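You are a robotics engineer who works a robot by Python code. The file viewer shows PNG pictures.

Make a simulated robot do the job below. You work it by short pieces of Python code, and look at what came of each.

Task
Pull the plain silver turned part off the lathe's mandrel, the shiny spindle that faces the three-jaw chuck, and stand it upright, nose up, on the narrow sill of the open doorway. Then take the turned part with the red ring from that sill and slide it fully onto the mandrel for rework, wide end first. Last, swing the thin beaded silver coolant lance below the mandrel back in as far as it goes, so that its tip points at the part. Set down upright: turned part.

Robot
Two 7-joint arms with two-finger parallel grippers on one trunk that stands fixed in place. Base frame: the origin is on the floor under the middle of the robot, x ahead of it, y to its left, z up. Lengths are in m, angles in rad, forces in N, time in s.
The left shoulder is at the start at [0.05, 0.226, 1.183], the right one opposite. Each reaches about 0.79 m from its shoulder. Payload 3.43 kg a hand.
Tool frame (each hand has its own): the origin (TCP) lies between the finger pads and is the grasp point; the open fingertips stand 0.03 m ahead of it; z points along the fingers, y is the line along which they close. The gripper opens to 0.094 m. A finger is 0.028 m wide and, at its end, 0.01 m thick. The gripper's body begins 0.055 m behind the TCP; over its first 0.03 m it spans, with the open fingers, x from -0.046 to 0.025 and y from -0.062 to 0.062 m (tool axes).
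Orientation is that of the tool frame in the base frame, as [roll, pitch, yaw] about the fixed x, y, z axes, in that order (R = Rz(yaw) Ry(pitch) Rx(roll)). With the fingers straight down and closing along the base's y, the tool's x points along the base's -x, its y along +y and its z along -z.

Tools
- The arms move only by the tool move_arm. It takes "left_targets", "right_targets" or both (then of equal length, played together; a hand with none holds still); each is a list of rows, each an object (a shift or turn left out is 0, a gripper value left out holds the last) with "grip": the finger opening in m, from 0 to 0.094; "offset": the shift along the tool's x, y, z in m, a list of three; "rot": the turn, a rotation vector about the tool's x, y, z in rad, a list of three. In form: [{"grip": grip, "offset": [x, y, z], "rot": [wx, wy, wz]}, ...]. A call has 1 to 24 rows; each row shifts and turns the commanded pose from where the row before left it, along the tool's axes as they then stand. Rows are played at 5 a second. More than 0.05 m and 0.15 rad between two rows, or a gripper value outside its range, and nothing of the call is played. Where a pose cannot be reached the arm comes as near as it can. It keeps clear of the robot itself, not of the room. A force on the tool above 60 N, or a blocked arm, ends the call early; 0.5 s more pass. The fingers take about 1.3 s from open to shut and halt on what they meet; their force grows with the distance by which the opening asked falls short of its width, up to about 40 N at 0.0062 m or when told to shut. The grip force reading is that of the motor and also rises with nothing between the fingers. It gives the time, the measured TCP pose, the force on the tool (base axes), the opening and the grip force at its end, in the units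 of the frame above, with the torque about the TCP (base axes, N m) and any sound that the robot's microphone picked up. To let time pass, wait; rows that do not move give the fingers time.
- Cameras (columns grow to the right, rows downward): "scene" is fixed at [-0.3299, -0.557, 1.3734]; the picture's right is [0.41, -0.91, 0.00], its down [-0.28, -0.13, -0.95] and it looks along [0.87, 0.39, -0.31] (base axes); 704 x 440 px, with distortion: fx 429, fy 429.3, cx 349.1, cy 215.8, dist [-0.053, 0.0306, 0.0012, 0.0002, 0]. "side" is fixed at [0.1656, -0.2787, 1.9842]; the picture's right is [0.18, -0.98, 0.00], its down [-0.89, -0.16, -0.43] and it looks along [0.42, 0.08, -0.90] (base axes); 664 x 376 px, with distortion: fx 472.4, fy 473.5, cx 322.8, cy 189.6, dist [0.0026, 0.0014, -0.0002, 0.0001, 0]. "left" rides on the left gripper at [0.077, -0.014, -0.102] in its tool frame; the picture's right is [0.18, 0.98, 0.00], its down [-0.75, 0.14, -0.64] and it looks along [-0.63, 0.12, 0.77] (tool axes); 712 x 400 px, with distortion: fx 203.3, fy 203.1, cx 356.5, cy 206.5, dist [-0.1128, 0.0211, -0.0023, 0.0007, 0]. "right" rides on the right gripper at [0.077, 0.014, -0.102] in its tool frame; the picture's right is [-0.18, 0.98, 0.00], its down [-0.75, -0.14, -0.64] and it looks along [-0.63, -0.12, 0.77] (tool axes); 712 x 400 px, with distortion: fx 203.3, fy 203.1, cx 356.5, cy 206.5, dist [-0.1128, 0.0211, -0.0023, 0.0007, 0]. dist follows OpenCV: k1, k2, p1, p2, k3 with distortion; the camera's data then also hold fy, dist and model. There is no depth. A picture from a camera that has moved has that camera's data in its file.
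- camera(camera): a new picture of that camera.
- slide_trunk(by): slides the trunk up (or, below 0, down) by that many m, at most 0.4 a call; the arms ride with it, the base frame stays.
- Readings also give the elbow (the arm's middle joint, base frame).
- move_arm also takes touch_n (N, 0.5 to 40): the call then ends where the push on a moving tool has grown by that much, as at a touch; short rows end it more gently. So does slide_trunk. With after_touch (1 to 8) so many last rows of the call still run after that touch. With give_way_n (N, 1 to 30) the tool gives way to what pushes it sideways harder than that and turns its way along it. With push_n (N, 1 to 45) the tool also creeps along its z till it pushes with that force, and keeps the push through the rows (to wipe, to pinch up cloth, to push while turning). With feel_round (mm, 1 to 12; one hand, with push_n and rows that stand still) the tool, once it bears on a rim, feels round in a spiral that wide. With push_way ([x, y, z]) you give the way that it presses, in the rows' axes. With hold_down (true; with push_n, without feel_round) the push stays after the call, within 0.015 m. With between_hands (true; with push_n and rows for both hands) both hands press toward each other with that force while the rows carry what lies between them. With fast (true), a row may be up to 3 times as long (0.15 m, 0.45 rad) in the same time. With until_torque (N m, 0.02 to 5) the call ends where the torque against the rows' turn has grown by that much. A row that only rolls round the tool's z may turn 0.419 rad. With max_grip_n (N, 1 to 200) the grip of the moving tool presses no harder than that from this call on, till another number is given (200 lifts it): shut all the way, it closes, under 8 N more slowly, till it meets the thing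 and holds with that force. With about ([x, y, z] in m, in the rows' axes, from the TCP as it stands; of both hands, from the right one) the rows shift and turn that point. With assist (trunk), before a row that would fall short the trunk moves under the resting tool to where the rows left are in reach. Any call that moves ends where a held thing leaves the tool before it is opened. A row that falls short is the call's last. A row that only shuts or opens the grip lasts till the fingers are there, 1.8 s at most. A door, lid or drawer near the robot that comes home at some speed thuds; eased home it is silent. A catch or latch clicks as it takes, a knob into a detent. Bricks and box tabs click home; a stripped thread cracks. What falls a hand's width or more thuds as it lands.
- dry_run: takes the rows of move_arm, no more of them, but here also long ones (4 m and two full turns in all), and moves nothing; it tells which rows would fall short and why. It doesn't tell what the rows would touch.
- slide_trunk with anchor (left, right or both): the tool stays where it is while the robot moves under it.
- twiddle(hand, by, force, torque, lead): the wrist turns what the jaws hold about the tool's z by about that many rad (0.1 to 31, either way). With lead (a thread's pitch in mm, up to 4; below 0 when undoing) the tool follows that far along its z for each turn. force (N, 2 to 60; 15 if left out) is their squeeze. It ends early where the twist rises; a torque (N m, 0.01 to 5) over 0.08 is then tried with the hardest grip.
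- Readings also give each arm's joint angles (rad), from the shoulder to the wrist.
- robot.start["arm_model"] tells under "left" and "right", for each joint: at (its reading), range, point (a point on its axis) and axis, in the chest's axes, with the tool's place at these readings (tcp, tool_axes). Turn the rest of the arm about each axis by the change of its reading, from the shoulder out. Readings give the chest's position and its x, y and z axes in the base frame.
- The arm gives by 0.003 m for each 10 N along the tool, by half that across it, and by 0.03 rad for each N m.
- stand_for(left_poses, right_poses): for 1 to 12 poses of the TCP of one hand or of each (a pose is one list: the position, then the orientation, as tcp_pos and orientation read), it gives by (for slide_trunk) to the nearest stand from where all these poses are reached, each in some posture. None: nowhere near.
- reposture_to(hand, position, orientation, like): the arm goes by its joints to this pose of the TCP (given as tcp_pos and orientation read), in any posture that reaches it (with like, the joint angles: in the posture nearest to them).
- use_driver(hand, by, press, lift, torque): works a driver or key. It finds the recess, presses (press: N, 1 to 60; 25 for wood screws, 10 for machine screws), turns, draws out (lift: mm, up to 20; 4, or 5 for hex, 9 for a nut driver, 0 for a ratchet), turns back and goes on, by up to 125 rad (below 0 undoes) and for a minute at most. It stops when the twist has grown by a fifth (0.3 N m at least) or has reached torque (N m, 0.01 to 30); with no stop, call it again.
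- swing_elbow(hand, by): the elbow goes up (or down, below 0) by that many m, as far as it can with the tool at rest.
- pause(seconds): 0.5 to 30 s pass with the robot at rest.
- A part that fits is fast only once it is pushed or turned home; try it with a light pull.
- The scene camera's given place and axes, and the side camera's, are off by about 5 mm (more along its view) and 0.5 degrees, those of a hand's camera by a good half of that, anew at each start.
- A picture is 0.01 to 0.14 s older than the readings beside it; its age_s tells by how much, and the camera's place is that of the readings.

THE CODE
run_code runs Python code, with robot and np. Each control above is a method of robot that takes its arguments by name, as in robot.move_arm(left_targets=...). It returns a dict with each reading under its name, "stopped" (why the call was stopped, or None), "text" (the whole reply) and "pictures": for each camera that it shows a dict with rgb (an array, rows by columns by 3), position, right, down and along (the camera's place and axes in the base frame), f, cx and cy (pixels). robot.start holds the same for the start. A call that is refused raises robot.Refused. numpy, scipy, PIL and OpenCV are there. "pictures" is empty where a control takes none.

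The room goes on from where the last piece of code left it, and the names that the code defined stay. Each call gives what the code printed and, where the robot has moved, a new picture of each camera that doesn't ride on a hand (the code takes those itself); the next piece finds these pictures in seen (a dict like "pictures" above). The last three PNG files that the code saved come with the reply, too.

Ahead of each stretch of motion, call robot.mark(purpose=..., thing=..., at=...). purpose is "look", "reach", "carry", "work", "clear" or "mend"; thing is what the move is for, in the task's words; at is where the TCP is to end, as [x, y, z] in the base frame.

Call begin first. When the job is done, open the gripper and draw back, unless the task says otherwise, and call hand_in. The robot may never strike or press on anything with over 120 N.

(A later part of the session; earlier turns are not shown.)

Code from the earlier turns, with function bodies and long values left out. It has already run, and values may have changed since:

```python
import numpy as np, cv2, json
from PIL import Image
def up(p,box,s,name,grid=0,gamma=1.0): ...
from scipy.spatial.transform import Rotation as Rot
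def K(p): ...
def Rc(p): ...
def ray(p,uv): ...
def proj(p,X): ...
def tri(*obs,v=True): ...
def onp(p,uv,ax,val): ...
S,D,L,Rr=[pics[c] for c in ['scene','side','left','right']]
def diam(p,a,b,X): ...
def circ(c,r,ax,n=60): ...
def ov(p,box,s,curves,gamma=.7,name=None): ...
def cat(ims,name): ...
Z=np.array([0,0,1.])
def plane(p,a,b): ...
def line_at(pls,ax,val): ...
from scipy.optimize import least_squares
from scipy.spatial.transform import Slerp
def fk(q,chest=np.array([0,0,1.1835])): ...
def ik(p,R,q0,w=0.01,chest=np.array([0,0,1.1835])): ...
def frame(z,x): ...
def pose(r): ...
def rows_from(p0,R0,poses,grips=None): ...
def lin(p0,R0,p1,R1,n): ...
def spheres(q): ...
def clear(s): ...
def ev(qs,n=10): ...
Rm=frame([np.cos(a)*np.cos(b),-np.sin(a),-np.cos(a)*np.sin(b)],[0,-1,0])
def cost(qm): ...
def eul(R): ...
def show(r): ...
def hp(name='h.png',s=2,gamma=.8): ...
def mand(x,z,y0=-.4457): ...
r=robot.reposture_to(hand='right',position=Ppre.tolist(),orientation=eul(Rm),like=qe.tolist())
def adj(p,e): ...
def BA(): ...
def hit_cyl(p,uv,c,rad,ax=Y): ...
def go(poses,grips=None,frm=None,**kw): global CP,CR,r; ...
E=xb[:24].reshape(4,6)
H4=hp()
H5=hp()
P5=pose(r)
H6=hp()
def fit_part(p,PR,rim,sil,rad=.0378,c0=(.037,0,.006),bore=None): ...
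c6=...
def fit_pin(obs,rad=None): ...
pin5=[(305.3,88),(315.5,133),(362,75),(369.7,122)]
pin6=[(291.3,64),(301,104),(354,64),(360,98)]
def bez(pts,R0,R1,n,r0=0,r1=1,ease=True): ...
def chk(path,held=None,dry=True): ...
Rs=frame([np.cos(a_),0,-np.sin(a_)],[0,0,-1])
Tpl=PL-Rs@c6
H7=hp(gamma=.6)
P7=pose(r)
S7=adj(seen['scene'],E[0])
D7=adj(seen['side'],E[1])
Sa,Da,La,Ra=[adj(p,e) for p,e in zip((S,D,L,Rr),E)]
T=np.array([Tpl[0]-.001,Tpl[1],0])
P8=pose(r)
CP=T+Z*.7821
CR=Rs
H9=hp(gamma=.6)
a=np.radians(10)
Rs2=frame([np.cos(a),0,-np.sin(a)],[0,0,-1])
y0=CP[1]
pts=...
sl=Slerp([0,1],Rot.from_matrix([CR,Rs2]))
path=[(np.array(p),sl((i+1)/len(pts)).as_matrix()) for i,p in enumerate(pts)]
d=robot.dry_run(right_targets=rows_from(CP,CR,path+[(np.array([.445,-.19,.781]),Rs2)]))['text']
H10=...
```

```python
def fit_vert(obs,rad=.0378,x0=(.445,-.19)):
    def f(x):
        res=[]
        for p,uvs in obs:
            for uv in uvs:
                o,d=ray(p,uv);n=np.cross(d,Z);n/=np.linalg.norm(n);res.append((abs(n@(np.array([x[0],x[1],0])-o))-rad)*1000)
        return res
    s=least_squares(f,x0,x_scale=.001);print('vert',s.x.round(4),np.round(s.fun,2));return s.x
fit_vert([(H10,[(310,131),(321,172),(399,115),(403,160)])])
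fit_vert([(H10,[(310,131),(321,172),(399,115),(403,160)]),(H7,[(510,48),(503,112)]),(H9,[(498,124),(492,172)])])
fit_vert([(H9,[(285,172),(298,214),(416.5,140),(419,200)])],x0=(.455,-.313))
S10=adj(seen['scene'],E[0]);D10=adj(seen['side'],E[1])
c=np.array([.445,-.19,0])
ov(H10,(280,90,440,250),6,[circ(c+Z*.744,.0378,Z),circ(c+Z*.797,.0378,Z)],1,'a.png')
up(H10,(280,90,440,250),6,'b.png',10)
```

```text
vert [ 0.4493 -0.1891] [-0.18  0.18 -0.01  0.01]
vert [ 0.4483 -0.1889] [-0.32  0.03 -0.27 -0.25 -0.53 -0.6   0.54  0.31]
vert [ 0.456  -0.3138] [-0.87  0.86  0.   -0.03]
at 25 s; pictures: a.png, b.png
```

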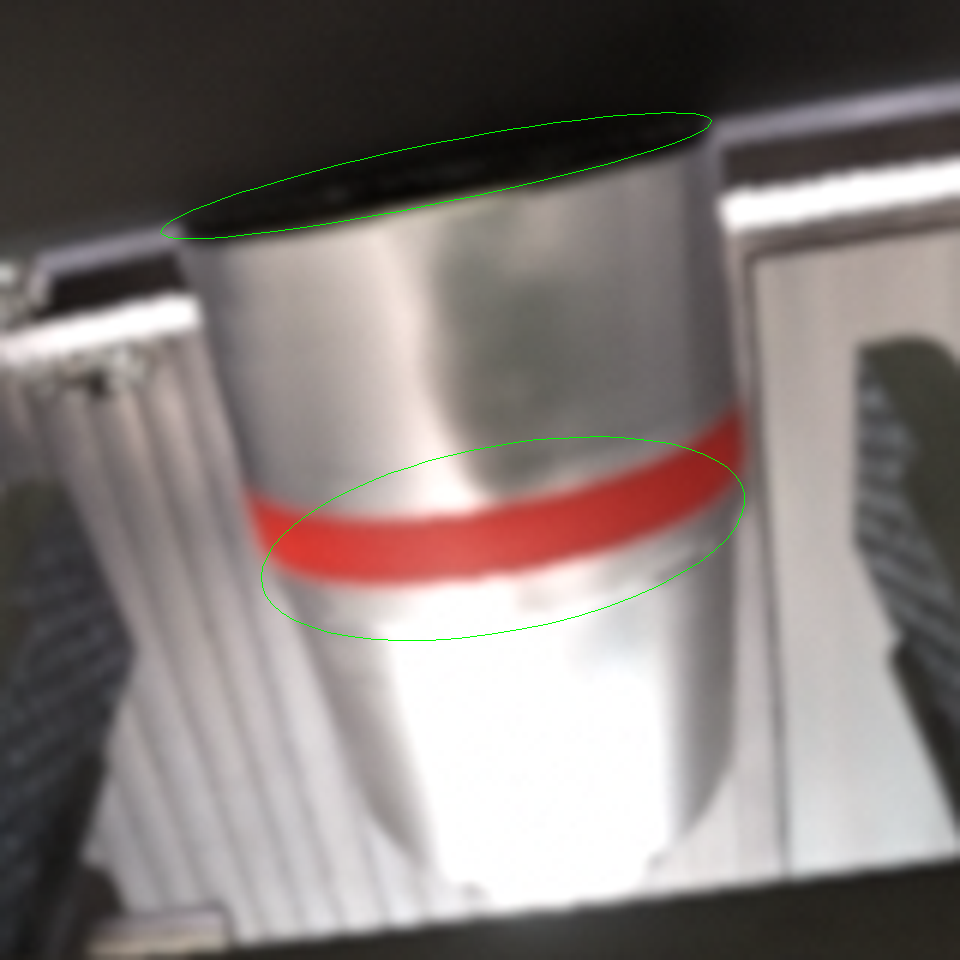

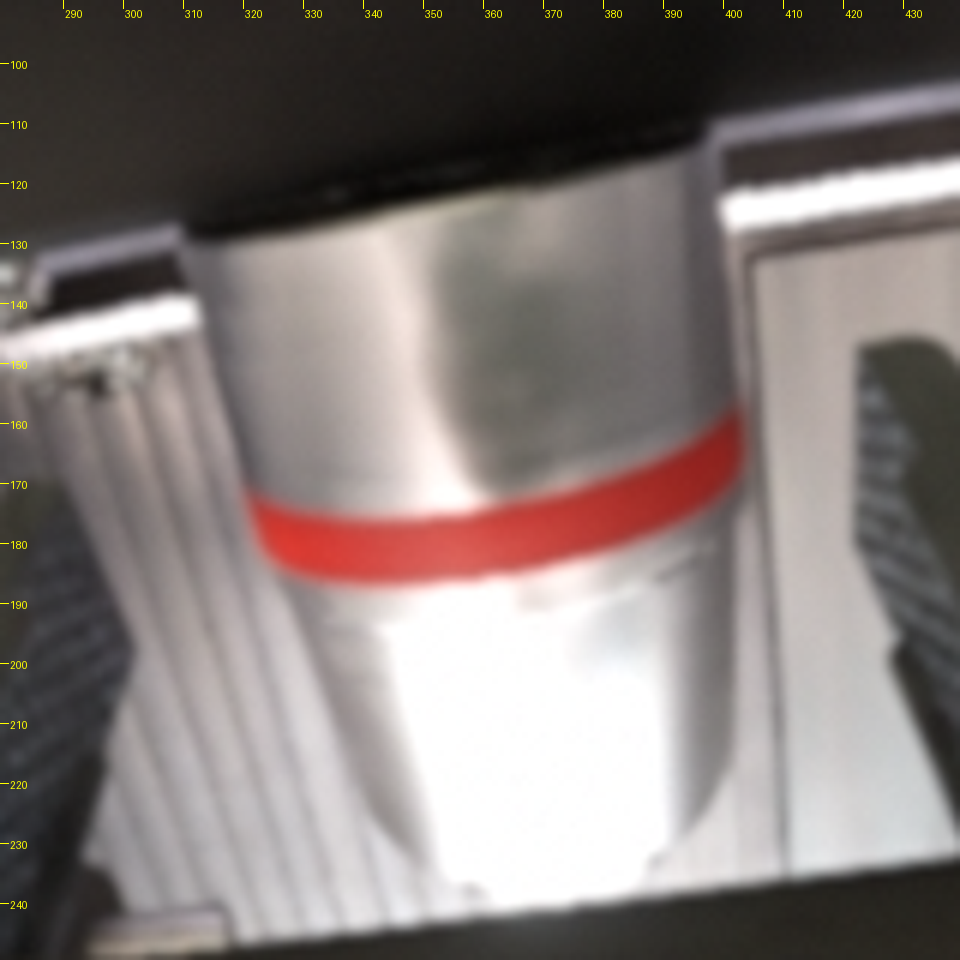

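```python
G2=np.array([.447,-.189,.782])
go([(np.array(p),Rs2) for p in [(.392,-.189,.785),(.41,-.189,.784),(.428,-.189,.783),(.441,-.189,.782),G2,G2]],[None]*5+[0.0])
H11=hp(gamma=.7);P11=pose(r)
```

```text
clock: 28.7
left_tcp_pos: [0.3397, -0.0662, 1.2872]
left_orientation: [-3.14, -0.001, -3.139]
left_wrist_force: [0.9, -0.2, -0.1]
left_ft_torque: [0.04, 0.01, -0.05]
left_width: 0.0939
left_grasp_force: 0.1
left_joint angles: [2.164, -0.024, -1.292, 1.264, -1.042, 1.955, -1.662]
left_elbow: [0.2968, 0.1985, 1.3535]
right_tcp_pos: [0.4468, -0.1911, 0.782]
right_orientation: [-3.105, 1.393, -3.102]
right_wrist_force: [-1.2, 1.7, 0.8]
right_ft_torque: [0.07, 0.06, 0.05]
right_width: 0.0796
right_grasp_force: 39.2
right_joint angles: [-0.316, -0.073, -0.038, 1.696, 1.143, 0.026, -1.229]
right_elbo
stopped stopped in row 6 (right hand): the arm was blocked (forearm on the robot's body); the commanded pose is now the measured one t 28.7 pos [0.4468, -0.1911, 0.782] ori [-3.105, 1.393, -3.102] F [-1.2, 1.7, 0.8] T [0.07, 0.06, 0.05] w 0.0796 gf 39.2 q [-0.316, -0.073, -0.038, 1.696, 1.143, 0.026, -1.229] elb [-0.0248, -0.2016, 0.8887] chest [-0.0, 0.0003, 1.1834]
at 29 s; hardest press of base, trunk or arm so far: 39 N; pictures: scene, side, h.png
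```

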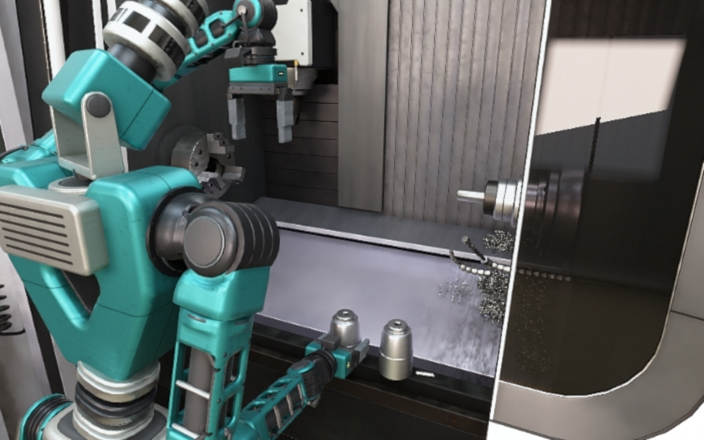

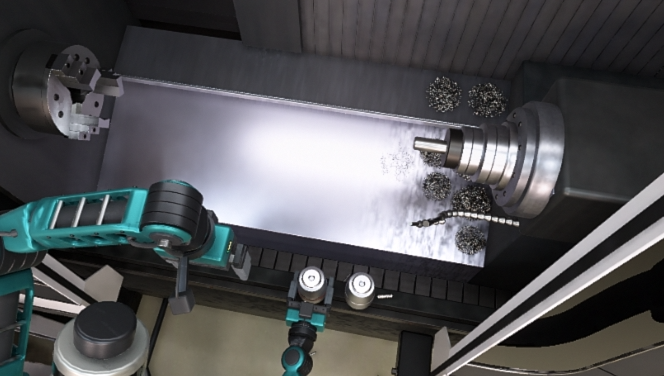

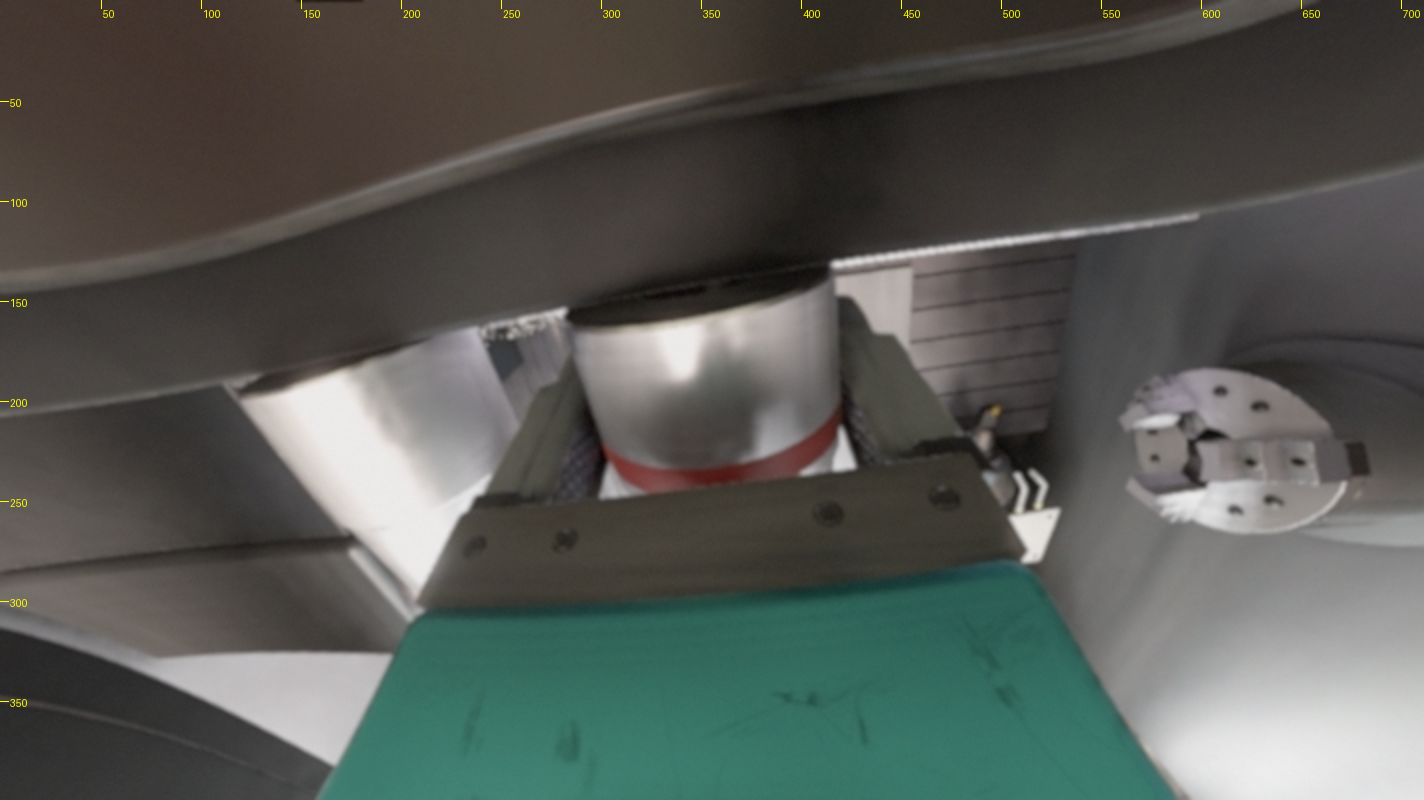

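```python
print(CP)
def Rz(d): return Rot.from_euler('z',np.radians(d)).as_matrix()
lift=[(CP+np.array([dx,dy,dz]),Rz(yw)@CR) for dx,dy,dz,yw in [(0,-.001,.005,2),(.001,-.003,.015,6),(.004,-.005,.032,10),(.01,-.006,.055,13),(.02,-.008,.08,15),(.033,-.01,.105,16),(.046,-.014,.125,16)]]
q=np.array(r['right_joint angles']);print(fk(q)[2][3].round(3))
for p,R in lift:
    q,e=ik(p,R,q);print(p.round(3),q.round(2),round(e,4),fk(q)[2][3].round(3))
chk(lift)
```

```text
[ 0.4468 -0.1911  0.782 ]
[-0.025 -0.203  0.889]
[ 0.447 -0.192  0.787] [-0.32 -0.07 -0.02  1.72  1.14 -0.03 -1.23] 0.0 [-0.027 -0.204  0.89 ]
[ 0.448 -0.194  0.797] [-0.32 -0.04 -0.    1.76  1.14 -0.12 -1.2 ] 0.0 [-0.027 -0.213  0.889]
[ 0.451 -0.196  0.814] [-0.31 -0.04  0.04  1.81  1.1  -0.25 -1.15] 0.0 [-0.025 -0.215  0.889]
[ 0.457 -0.197  0.837] [-0.29 -0.06  0.09  1.88  1.01 -0.38 -1.07] 0.0 [-0.018 -0.21   0.887]
[ 0.467 -0.199  0.862] [-0.25 -0.07  0.13  1.93  0.93 -0.5  -0.99] 0.0 [-0.005 -0.206  0.885]
[ 0.48  -0.201  0.887] [-0.19 -0.09  0.16  1.97  0.85 -0.6  -0.91] 0.0 [ 0.013 -0.201  0.882]
[ 0.493 -0.205  0.907] [-0.13 -0.11  0.18  1.99  0.78 -0.67 -0.85] 0.0 [ 0.031 -0.197  0.881]
max step 0.028 0.07
clear lance/red/pin [[ 0.255  0.245  0.23   0.211  0.189  0.168  0.148]
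 [-0.003 -0.008 -0.011 -0.015 -0.018 -0.006  0.006]
 [ 0.388  0.378  0.361  0.34   0.315  0.289  0.267]]
every row is in reach
at 29 s; hardest press of base, trunk or arm so far: 39 N; pictures: scene, side
```

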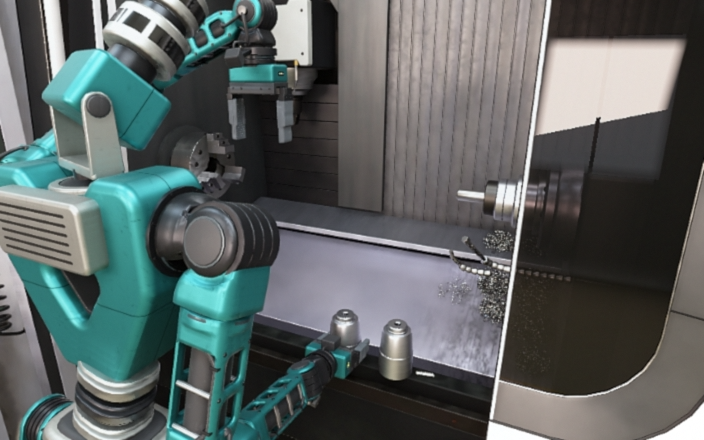

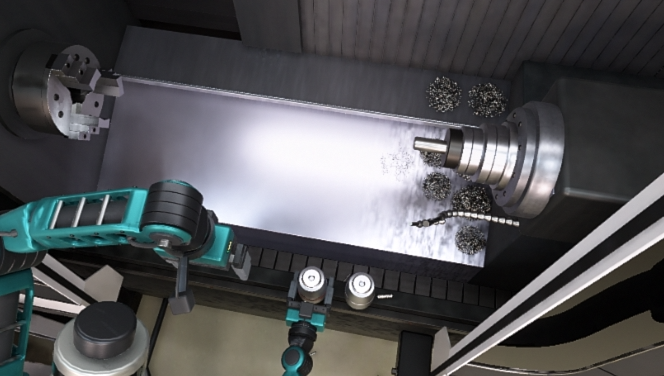

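```python
print(proj(Sa,[[0,0,.9],[0,0,.85],[0,0,.8],[0,.15,.8],[0,-.15,.85],[-.025,-.2016,.8887]]).round(0))
PLAIN=np.array([.455,-.3138,.744])
def Rx(d): return Rot.from_euler('x',np.radians(d)).as_matrix()
def Ry(d): return Rot.from_euler('y',np.radians(d)).as_matrix()
# point cloud of hand + held part
def box(xr,yr,zr,n=6): return np.stack(np.meshgrid(*[np.linspace(*v,n) for v in (xr,yr,zr)]),-1).reshape(-1,3)
aR=np.array([np.cos(a),0,np.sin(a)]);cR=aR*.038
HP=np.r_[box((-.014,.014),(-.057,.057),(-.055,.03)),box((-.046,.025),(-.062,.062),(-.11,-.055)),box((.06,.11),(-.012,.04),(-.135,-.085))]
PP=np.concatenate([circ(cR-aR*d,rr,aR,24) for d,rr in ((0,.04),(.025,.04),(.053,.04),(.108,.031))])
def dplain(P,R):
    X=P+np.r_[HP,PP]@R.T;dr=np.hypot(X[:,0]-PLAIN[0],X[:,1]-PLAIN[1])-np.interp(X[:,2],[.8,.855],[.04,.031]);dz=X[:,2]-.866
    d=np.hypot(np.maximum(dr,0),np.maximum(dz,0)).min();m=(X[:,0]>.41)&(X[:,0]<.49)
    return round(d,3),round((X[m,2].min()-.744) if m.any() else 9,3)
for spec in ([(0,-.001,.006,2,1),(0,-.004,.018,6,5),(0,-.007,.036,11,11),(0.002,-.01,.06,16,18),(.006,-.015,.086,20,25),(.012,-.024,.113,22,32),(.022,-.038,.14,22,39),(.037,-.055,.164,20,46),(.055,-.07,.182,17,52)],):
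    lift=[(CP+np.array([dx,dy,dz]),Rz(yw)@Rx(-ro)@CR) for dx,dy,dz,yw,ro in spec]
    q=np.array(r['right_joint angles'])
    for p,R in lift:
        q,e=ik(p,R,q);print(p.round(3),q.round(2),round(e,4),fk(q)[2][3].round(3),dplain(p,R))
chk(lift,(cR,aR))
```

```text
[[107. 402.]
 [113. 428.]
 [119. 453.]
 [ 59. 422.]
 [185. 463.]
 [198. 470.]]
[ 0.447 -0.192  0.788] [-0.32 -0.08 -0.02  1.73  1.13 -0.03 -1.24] 0.0 [-0.027 -0.201  0.89 ] (np.float64(0.025), np.float64(0.005))
[ 0.447 -0.195  0.8  ] [-0.33 -0.06  0.01  1.77  1.08 -0.13 -1.25] 0.0 [-0.029 -0.206  0.89 ] (np.float64(0.021), np.float64(0.014))
[ 0.447 -0.198  0.818] [-0.33 -0.03  0.03  1.84  1.02 -0.22 -1.26] 0.0 [-0.03  -0.218  0.89 ] (np.float64(0.02), np.float64(0.029))
[ 0.449 -0.201  0.842] [-0.32  0.03  0.04  1.91  0.97 -0.31 -1.28] 0.0 [-0.028 -0.234  0.889] (np.float64(0.021), np.float64(0.049))
[ 0.453 -0.206  0.868] [-0.31  0.08  0.05  1.98  0.93 -0.39 -1.29] 0.0 [-0.022 -0.251  0.889] (np.float64(0.021), np.float64(0.073))
[ 0.459 -0.215  0.895] [-0.28  0.12  0.07  2.03  0.87 -0.45 -1.3 ] 0.0 [-0.014 -0.263  0.888] (np.float64(0.021), np.float64(0.098))
[ 0.469 -0.229  0.922] [-0.23  0.14  0.1   2.07  0.8  -0.51 -1.31] 0.0 [-0.    -0.27   0.887] (np.float64(0.027), np.float64(0.123))
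[ 0.484 -0.246  0.946] [-0.17  0.14  0.13  2.09  0.7  -0.55 -1.31] 0.0 [ 0.018 -0.271  0.884] (np.float64(0.022), np.float64(0.139))
[ 0.502 -0.261  0.964] [-0.1   0.12  0.15  2.08  0.59 -0.59 -1.33] 0.0 [ 0.04  -0.265  0.882] (np.float64(0.017), np.float64(0.132))
max step 0.033 0.15
clear lance/red/pin [[ 0.231  0.225  0.219  0.197  0.174  0.151  0.125  0.1    0.081]
 [-0.083 -0.077 -0.077 -0.07  -0.061 -0.035 -0.018  0.004  0.028]
 [ 0.356  0.35   0.343  0.329  0.303  0.277  0.249  0.22   0.193]]
every row is in reach
at 29 s; hardest press of base, trunk or arm so far: 39 N; pictures: scene, side
```

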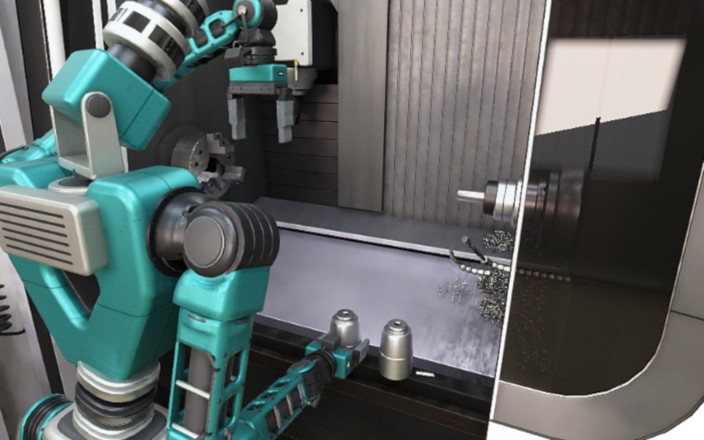

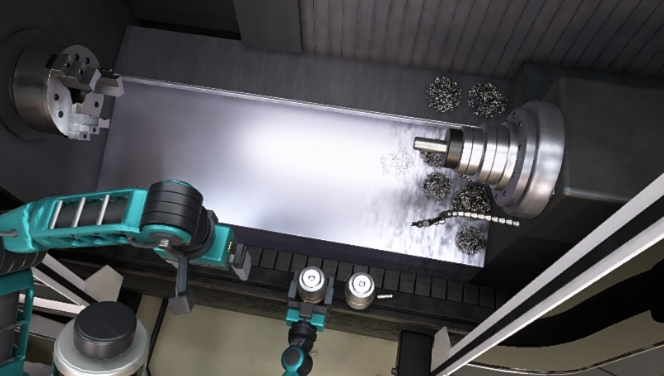

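```python
qn=np.array(r['right_joint angles']);Pn,Rn,ptsn=fk(qn)
for nm,dp,dR in [('x',[.005,0,0],np.eye(3)),('y',[0,-.005,0],np.eye(3)),('z',[0,0,.005],np.eye(3)),('yaw',[0,0,0],Rz(2)),('roll',[0,0,0],Rx(-2)),('pitchup',[0,0,0],Ry(-2))]:
    q,e=ik(Pn+dp,dR@Rn,qn);print(nm,((fk(q)[2][3]-ptsn[3])*1000).round(1),(q-qn).round(3))
spec=[(0,-.003,.006,2,1,1),(-.002,-.005,.018,5,4,3),(-.003,-.007,.036,9,9,5),(-0.002,-.009,.06,13,15,7),(.003,-.013,.087,16,22,8),(.011,-.02,.115,18,29,8),(.022,-.032,.143,18,36,7),(.037,-.047,.17,17,43,6),(.055,-.06,.195,15,50,4)]
lift=[(CP+np.array([dx,dy,dz]),Rz(yw)@Ry(-pu)@Rx(-ro)@CR) for dx,dy,dz,yw,ro,pu in spec]
Pin=np.array([.718,-.316,1.0995])
rest=bez([lift[-1][0],lift[-1][0]+[.05,-.03,.065],Pin+[-.06,.05,0],Pin],lift[-1][1],Rm,12,0,.92,ease=False)
uu=np.array([.115,.23,.345,.46,.57,.675,.77,.85,.915,.962,.99,1]);dense=bez([lift[-1][0],lift[-1][0]+[.05,-.03,.065],Pin+[-.05,.05,0],Pin],lift[-1][1],Rm,1000,0,1,ease=False)
rest=[dense[int(round(u*1000))-1] for u in uu]
q=qn
for p,R in lift+rest:
    q,e=ik(p,R,q);print(p.round(3),q.round(2),round(e,4),fk(q)[2][3].round(3),dplain(p,R))
chk(lift+rest,(cR,aR))
```

```text
x [ 4.7  2.5 -1. ] [ 0.016 -0.009  0.009 -0.012 -0.003 -0.01  -0.004]
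y [-0.1 -3.8 -0.2] [-0.     0.012  0.005  0.002  0.006 -0.003  0.007]
z [-1.1 10.   1.2] [-0.005 -0.035  0.03   0.02  -0.017 -0.038 -0.014]
yaw [  0.2 -13.1  -0.8] [ 0.002  0.045 -0.02   0.002  0.016 -0.01   0.019]
roll [0.  2.6 0.2] [-0.    -0.009  0.004 -0.    -0.02   0.001 -0.022]
pitchup [  2.9 -29.4  -1.5] [ 0.011  0.103 -0.095 -0.025 -0.005  0.119  0.095]
[ 0.447 -0.194  0.788] [-0.32 -0.01 -0.07  1.71  1.16  0.04 -1.21] 0.0 [-0.026 -0.22   0.889] (np.float64(0.023), np.float64(0.005))
[ 0.445 -0.196  0.8  ] [-0.32  0.09 -0.13  1.74  1.15  0.08 -1.17] 0.0 [-0.027 -0.252  0.89 ] (np.float64(0.021), np.float64(0.015))
[ 0.444 -0.198  0.818] [-0.33  0.19 -0.17  1.79  1.14  0.09 -1.17] 0.0 [-0.027 -0.279  0.894] (np.float64(0.02), np.float64(0.029))
[ 0.445 -0.2    0.842] [-0.32  0.26 -0.18  1.85  1.11  0.07 -1.19] 0.0 [-0.025 -0.3    0.898] (np.float64(0.023), np.float64(0.05))
[ 0.45  -0.204  0.869] [-0.32  0.25 -0.13  1.91  1.05 -0.02 -1.24] 0.0 [-0.024 -0.3    0.898] (np.float64(0.023), np.float64(0.074))
[ 0.458 -0.211  0.897] [-0.3   0.21 -0.05  1.98  0.96 -0.15 -1.27] 0.0 [-0.02  -0.289  0.894] (np.float64(0.023), np.float64(0.1))
[ 0.469 -0.223  0.925] [-0.26  0.14  0.04  2.04  0.82 -0.29 -1.28] 0.0 [-0.009 -0.27   0.888] (np.float64(0.023), np.float64(0.127))
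[ 0.484 -0.238  0.952] [-0.19  0.11  0.1   2.08  0.69 -0.4  -1.28] 0.0 [ 0.012 -0.26   0.883] (np.float64(0.015), np.float64(0.131))
[ 0.502 -0.251  0.977] [-0.1   0.06  0.14  2.1   0.53 -0.53 -1.28] 0.0 [ 0.04  -0.248  0.88 ] (np.float64(0.015), np.float64(0.136))
[ 0.521 -0.26   0.999] [ 0.01  0.06  0.15  2.1   0.43 -0.68 -1.26] 0.0 [ 0.074 -0.248  0.881] (np.float64(0.045), np.float64(0.167))
[ 0.544 -0.266  1.019] [ 0.13  0.08  0.15  2.07  0.34 -0.8  -1.26] 0.0 [ 0.11  -0.251  0.886] (np.float64(0.075), np.float64(0.197))
[ 0.568 -0.27   1.037] [ 0.26  0.09  0.12  2.01  0.26 -0.9  -1.26] 0.0 [ 0.146 -0.256  0.896] (np.float64(0.105), np.float64(0.226))
[ 0.593 -0.274  1.053] [ 0.38  0.11  0.09  1.93  0.19 -0.98 -1.28] 0.0 [ 0.18  -0.262  0.91 ] (np.float64(0.136), np.float64(0.256))
[ 0.619 -0.277  1.067] [ 0.49  0.13  0.05  1.84  0.13 -1.03 -1.3 ] 0.0 [ 0.21  -0.267  0.927] (np.float64(0.164), np.float64(0.287))
[ 0.643 -0.282  1.079] [ 0.6   0.15  0.02  1.73  0.09 -1.06 -1.32] 0.0 [ 0.235 -0.271  0.946] (np.float64(0.185), 9)
[ 0.666 -0.288  1.088] [ 0.69  0.16 -0.01  1.62  0.05 -1.07 -1.35] 0.0 [ 0.256 -0.274  0.965] (np.float64(0.204), 9)
[ 0.685 -0.295  1.094] [ 0.77  0.17 -0.04  1.52  0.03 -1.07 -1.38] 0.0 [ 0.272 -0.278  0.982] (np.float64(0.219), 9)
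[ 0.7   -0.302  1.098] [ 0.83  0.19 -0.06  1.43  0.01 -1.05 -1.4 ] 0.0 [ 0.283 -0.281  0.996] (np.float64(0.23), 9)
[ 0.71  -0.309  1.099] [ 0.87  0.2  -0.07  1.37  0.   -1.04 -1.42] 0.0 [ 0.29  -0.283  1.005] (np.float64(0.237), 9)
[ 0.716 -0.314  1.099] [ 0.89  0.2  -0.08  1.33 -0.   -1.03 -1.43] 0.0 [ 0.294 -0.285  1.011] (np.float64(0.241), 9)
[ 0.718 -0.316  1.1  ] [ 0.9   0.2  -0.08  1.31 -0.   -1.03 -1.44] 0.0 [ 0.295 -0.286  1.013] (np.float64(0.242), 9)
max step 0.034 0.135
clear lance/red/pin [[ 0.23   0.226  0.22   0.199  0.176  0.152  0.127  0.104  0.089  0.077
   0.064  0.06   0.06   0.046  0.039  0.041  0.047  0.054  0.059  0.062
   0.063]
 [-0.082 -0.076 -0.076 -0.07  -0.064 -0.037 -0.016  0.007  0.033  0.055
   0.078  0.101  0.124  0.148  0.17   0.191  0.208  0.222  0.231  0.236
   0.238]
 [ 0.356  0.352  0.346  0.333  0.308  0.281  0.252  0.222  0.194  0.167
   0.141  0.117  0.096  0.079  0.057  0.038  0.023  0.011  0.002 -0.003
  -0.005]]
every row is in reach
at 29 s; hardest press of base, trunk or arm so far: 39 N; pictures: scene, side
```

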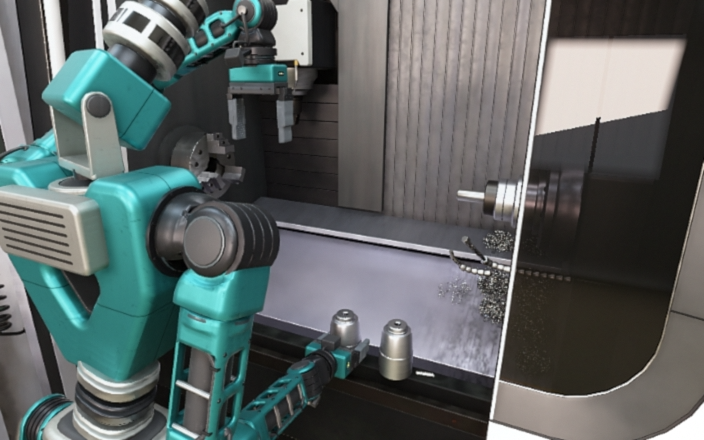

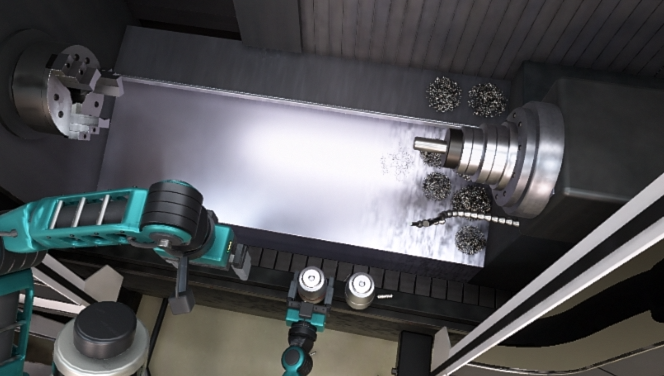

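```python
spec=[(0,-.003,.006,2,1,1),(-.002,-.005,.018,5,4,3),(-.003,-.006,.036,9,9,5),(-0.003,-.007,.061,13,15,7),(-.001,-.01,.09,16,22,9),(.004,-.016,.121,18,29,10),(.013,-.028,.152,18,36,9),(.027,-.044,.182,17,43,7),(.045,-.059,.208,15,50,5)]
lift=[(CP+np.array([dx,dy,dz]),Rz(yw)@Ry(-pu)@Rx(-ro)@CR) for dx,dy,dz,yw,ro,pu in spec]
Pin=np.array([.7165,-.320,1.0998])
dense=bez([lift[-1][0],lift[-1][0]+[.05,-.03,.06],Pin+[-.05,.055,0],Pin],lift[-1][1],Rm,1000,0,1,ease=False)
rest=[dense[int(round(u*1000))-1] for u in uu]
print([dplain(p,R)[0] for p,R in lift+rest[:2]]);chk(lift+rest,(cR,aR),dry=False)
assert min(dplain(p,R)[0] for p,R in lift+rest)>.018
robot.mark(purpose='carry',thing='turned part with the red ring',at=Pin.tolist())
go(lift+rest)
H12=hp();P12=pose(r);up(H12,(265,60,435,255),6,'b.png',10,.8)
```

```text
[np.float64(0.023), np.float64(0.021), np.float64(0.021), np.float64(0.025), np.float64(0.028), np.float64(0.03), np.float64(0.03), np.float64(0.025), np.float64(0.028), np.float64(0.056), np.float64(0.085)]
max step 0.037 0.135
clear lance/red/pin [[ 0.23   0.226  0.221  0.201  0.178  0.156  0.132  0.111  0.096  0.08
   0.067  0.063  0.065  0.049  0.041  0.041  0.047  0.053  0.057  0.06
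   0.061]
 [-0.082 -0.076 -0.076 -0.069 -0.066 -0.036 -0.006  0.017  0.044  0.066
   0.086  0.107  0.129  0.151  0.173  0.193  0.209  0.223  0.232  0.237
   0.239]
 [ 0.356  0.352  0.347  0.334  0.31   0.285  0.257  0.228  0.199  0.172
   0.146  0.122  0.1    0.08   0.057  0.037  0.021  0.008 -0.001 -0.007
  -0.009]]
stopped None t 34.0 pos [0.7163, -0.3202, 1.1003] ori [-1.952, -0.068, -1.73] F [-0.3, -0.5, -11.0] T [-0.19, 0.02, -0.03] w 0.0792 gf 39.8 q [0.89, 0.194, -0.051, 1.328, -0.003, -1.035, -1.468] elb [0.2934, -0.2848, 1.0122] chest [0.0017, 0.0004, 1.1827]
at 34 s; hardest press of base, trunk or arm so far: 39 N; pictures: scene, side, h.png, b.png
```

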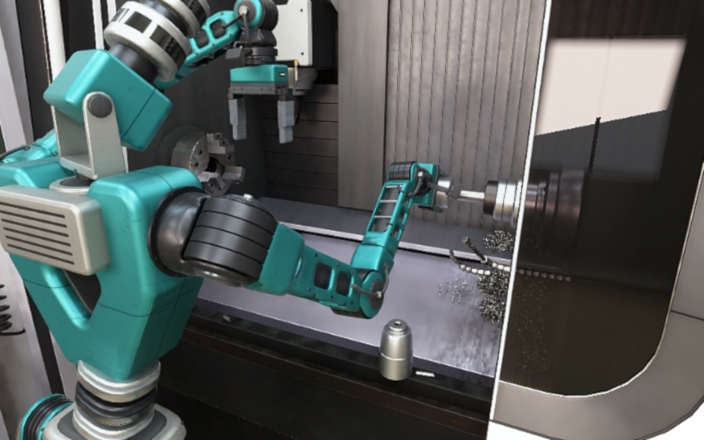

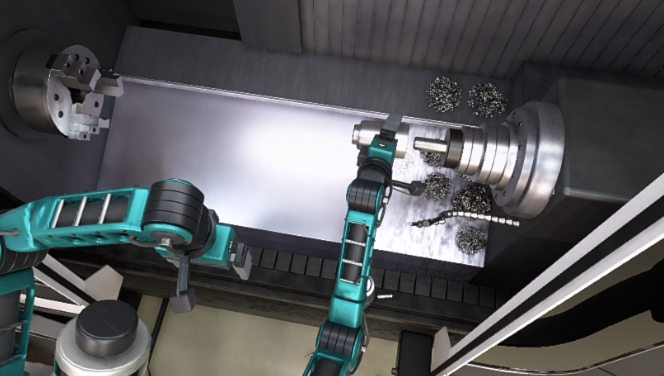

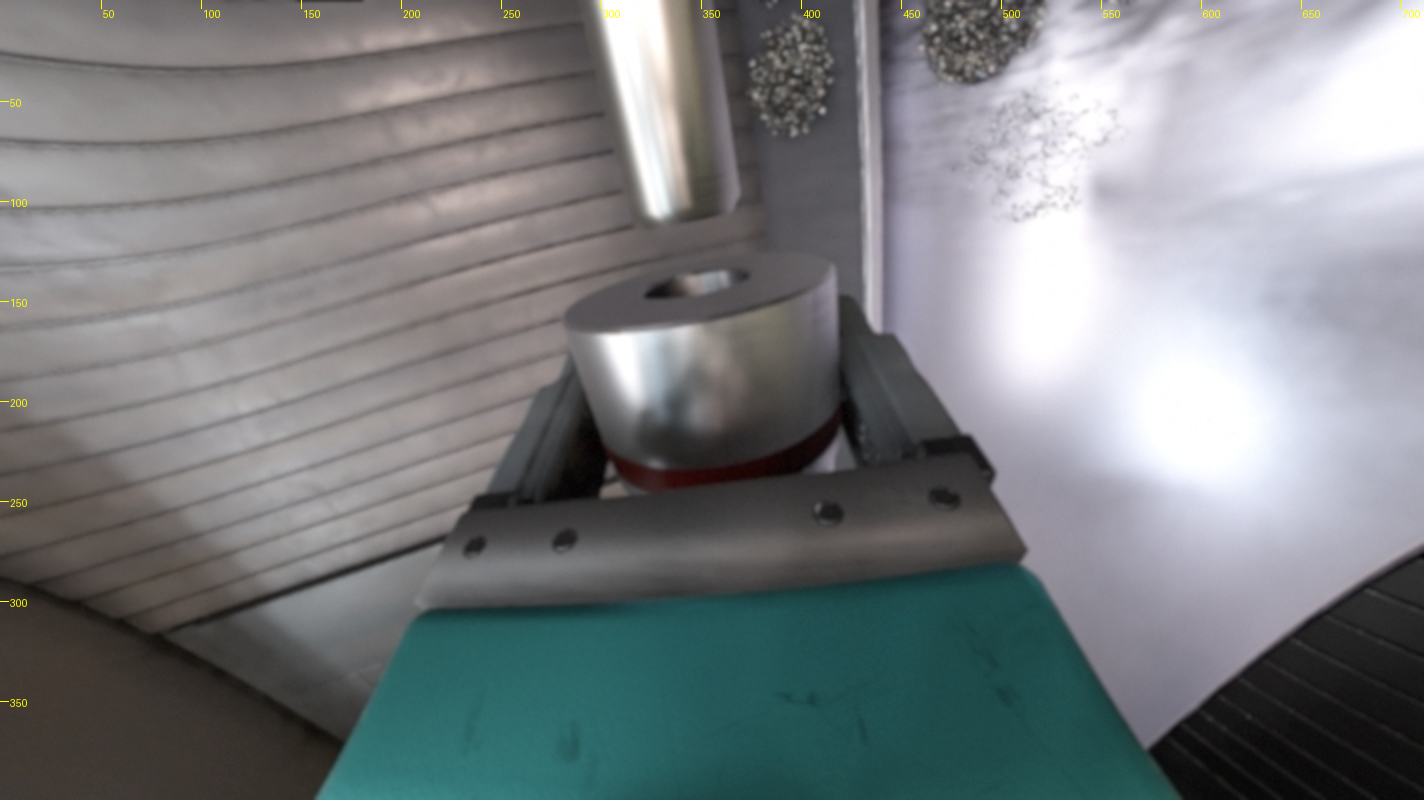

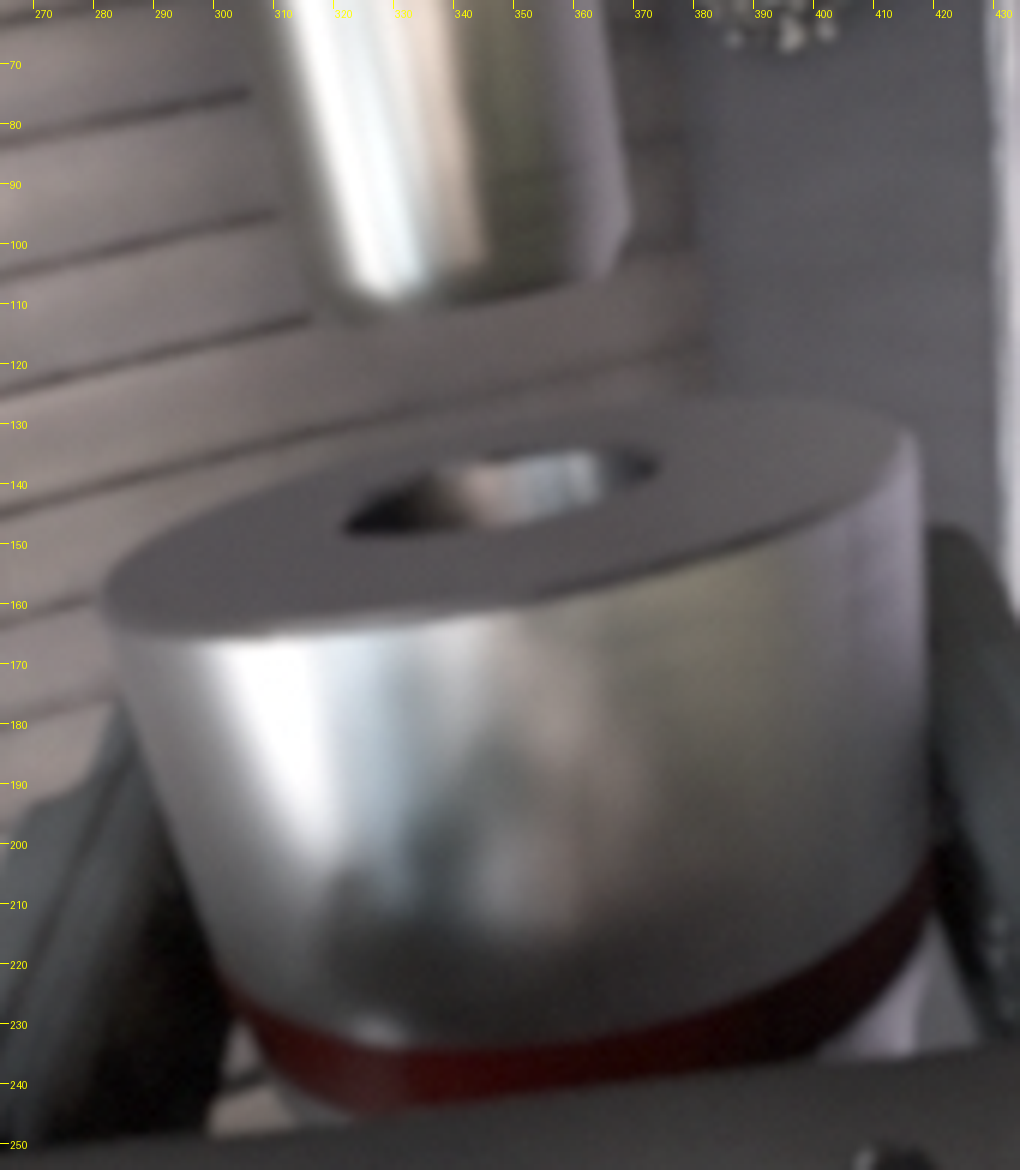

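```python
rr=robot.camera(camera='right');print(rr['text'][:900]);H12b=rr['pictures']['right']
print(H12['position'],H12b['position'],P12[0]+P12[1]@[.077,.014,-.102], H5['position'],P5[0]+P5[1]@[.077,.014,-.102])
c12,a12=fit_part(H12,P12,[(281.3,160),(287,164.8),(300,166),(320,164.7),(345,161),(375,154.3),(400,145.3),(413,137),(415.5,131),(405,126.3),(390,125.2),(312,138.5),(298,144.5),(286,153)],[(285,174),(298.3,214),(418.3,150),(419.5,200)],bore=[(320.3,147.3),(374.8,136.3)])
pin12=[(304.5,64),(313.5,102),(365,64),(370,94)]
fit_pin([(H12,pin12)],.014)
for rad in (.014,.0145,.015):fit_pin([(H5,pin5),(H6,pin6),(H12,pin12)],rad)
cat([Image.fromarray(h['rgb']).crop((270,20,430,180)).resize((480,480),Image.BICUBIC) for h in (H5,H12,H12b)],'a.png')
```

```text
taken
[ 0.6056 -0.3791  1.1285] [ 0.6056 -0.3791  1.1285] [ 0.6057665  -0.37854126  1.13042713] [ 0.6068 -0.4303  1.1265] [ 0.60637528 -0.42722939  1.12682756]
tool c [0.0352 0.0024 0.0087] ax [0.986 0.001 0.167] | base c [ 0.7178 -0.3564  1.0972] ax [-0.004 -1.     0.004] rms 0.67
bore 0.0306 [0.0356 0.0029 0.0064]
pin [0.7133 1.0968] 0.22
pin [0.714  1.0967] 0.88
pin [0.7177 1.0957] 0.84
pin [0.7215 1.0947] 0.81
at 34 s; hardest press of base, trunk or arm so far: 39 N; pictures: a.png
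```

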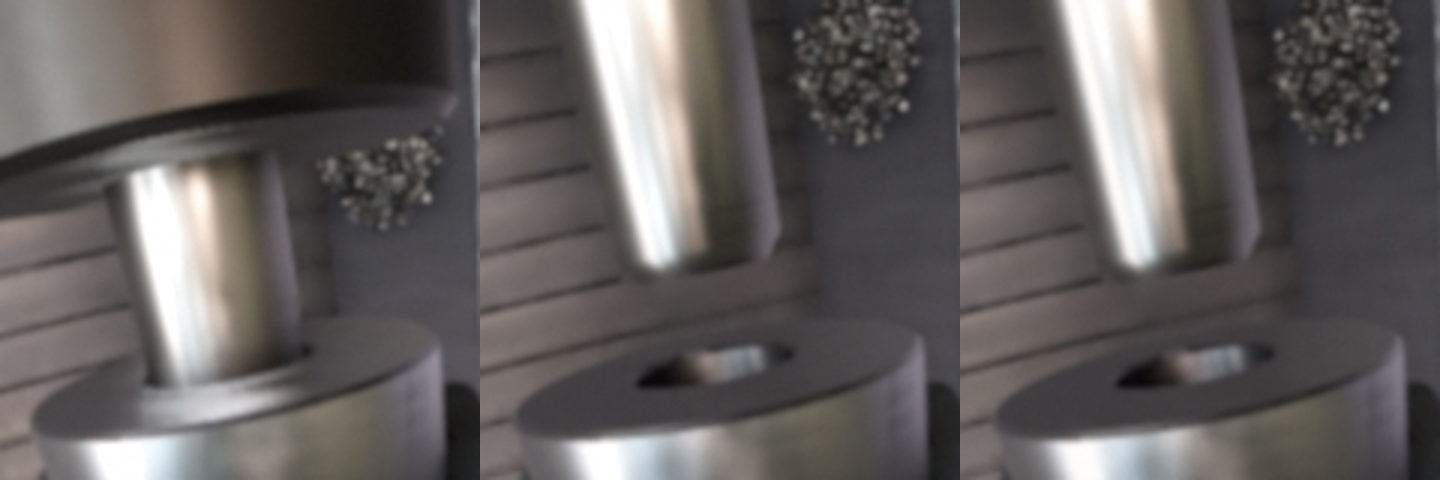

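```python
robot.mark(purpose='work',thing='turned part with the red ring',at=[.7178,-.406,1.0985])
X0,Z0=.7177,1.0986
ys=[-.326,-.331,-.335,-.339,-.343,-.348,-.353,-.358,-.363,-.368,-.373,-.378,-.383,-.388,-.393,-.397,-.401,-.404,-.406,-.408,-.410]
go([(np.array([X0,y,Z0]),Rm) for y in ys],touch_n=12)
H13=hp();P13=pose(r);print(r['text'][-400:])
```

```text
stopped None t 38.6 pos [0.7182, -0.4047, 1.0987] ori [-1.95, -0.071, -1.728] F [-2.8, 9.4, -12.5] T [-0.26, 0.03, -0.14] w 0.0792 gf 40.0 q [0.922, 0.33, 0.028, 1.206, 0.19, -0.955, -1.628] elb [0.2899, -0.3244, 1.0254] chest [0.0003, 0.0007, 1.1839]
ht_joint angles: [0.922, 0.33, 0.028, 1.206, 0.19, -0.955, -1.628]
right_elbow: [0.2899, -0.3244, 1.0254]
right joints allow a turn about the tool's z of: [4.887, -3.142]
trunk travel left (down, up): [-0.211, 0.056]
chest position: [0.0003, 0.0007, 1.1839]
chest axes: [[1.0, 0.0, -0.0011], [0.0, 1.0, -0.0004], [0.0011, 0.0004, 1.0]]
hardest press of base, trunk or arm so far: 39 N
stops so far: 1
at 39 s; hardest press of base, trunk or arm so far: 39 N; pictures: scene, side, h.png
```

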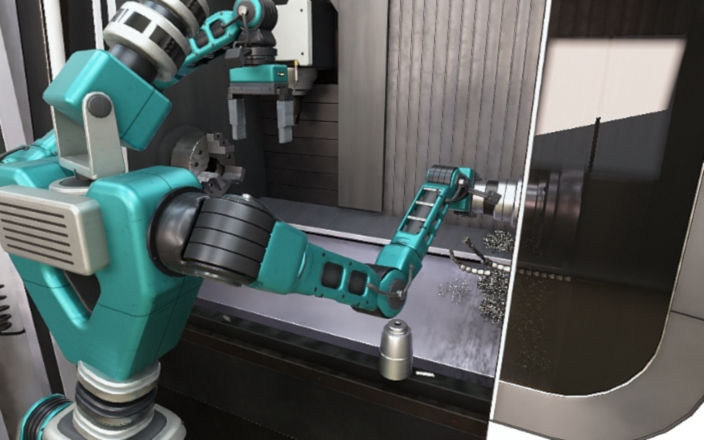

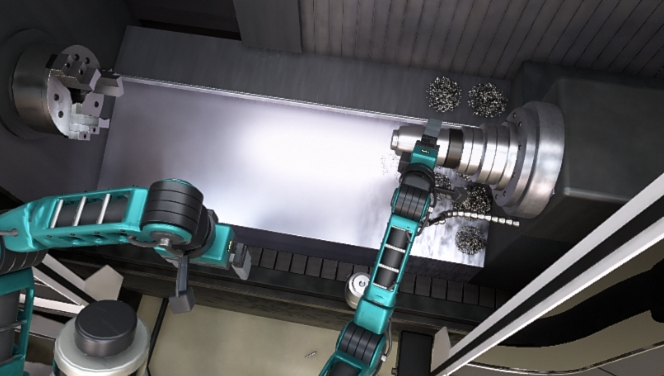

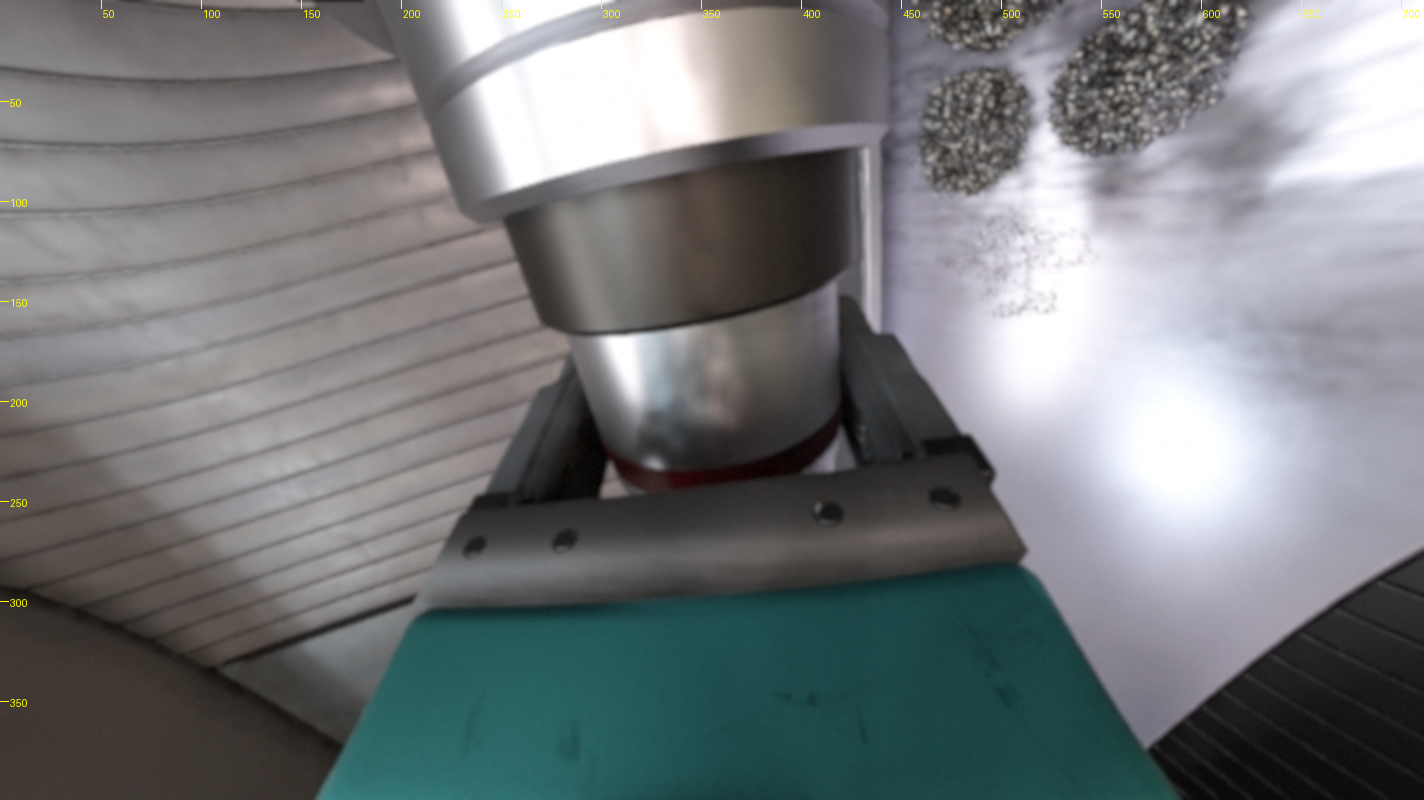

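```python
D13=seen['side']
def crop(p,b,s): return Image.fromarray(p['rgb']).crop(b).resize(((b[2]-b[0])*s,(b[3]-b[1])*s),Image.BICUBIC)
cat([crop(D,(380,115,470,175),8),crop(D13,(380,115,470,175),8)],'a.png')
cat([crop(H4,(260,120,430,190),4),crop(H13,(260,120,430,190),4)],'b.png')
for p in (D,D13): print(p['rgb'][137:141,385:400].mean((0,2)).round(0))
print(r['text'])
```

```text
[233. 233. 233. 235. 230. 161. 150. 243. 251. 248. 234. 243. 226. 228.
 246.]
[238. 238. 238. 238. 239. 238. 162. 125. 240. 252. 248. 235. 236. 214.
 246.]
clock: 38.6
left_tcp_pos: [0.3415, -0.0664, 1.2876]
left_orientation: [-3.14, -0.003, -3.139]
left_wrist_force: [0.5, -0.2, -0.4]
left_ft_torque: [0.02, -0.03, -0.03]
left_width: 0.0939
left_grasp_force: 0.1
left_joint angles: [2.164, -0.024, -1.29, 1.262, -1.042, 1.955, -1.663]
left_elbow: [0.2968, 0.1985, 1.3535]
right_tcp_pos: [0.7182, -0.4047, 1.0987]
right_orientation: [-1.95, -0.071, -1.728]
right_wrist_force: [-2.8, 9.4, -12.5]
right_ft_torque: [-0.26, 0.03, -0.14]
right_width: 0.0792
right_grasp_force: 40.0
right_joint angles: [0.922, 0.33, 0.028, 1.206, 0.19, -0.955, -1.628]
right_elbow: [0.2899, -0.3244, 1.0254]
right joints allow a turn about the tool's z of: [4.887, -3.142]
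trunk travel left (down, up): [-0.211, 0.056]
chest position: [0.0003, 0.0007, 1.1839]
chest axes: [[1.0, 0.0, -0.0011], [0.0, 1.0, -0.0004], [0.0011, 0.0004, 1.0]]
hardest press of base, trunk or arm so far: 39 N
stops so far: 1
at 39 s; hardest press of base, trunk or arm so far: 39 N; pictures: a.png, b.png
```

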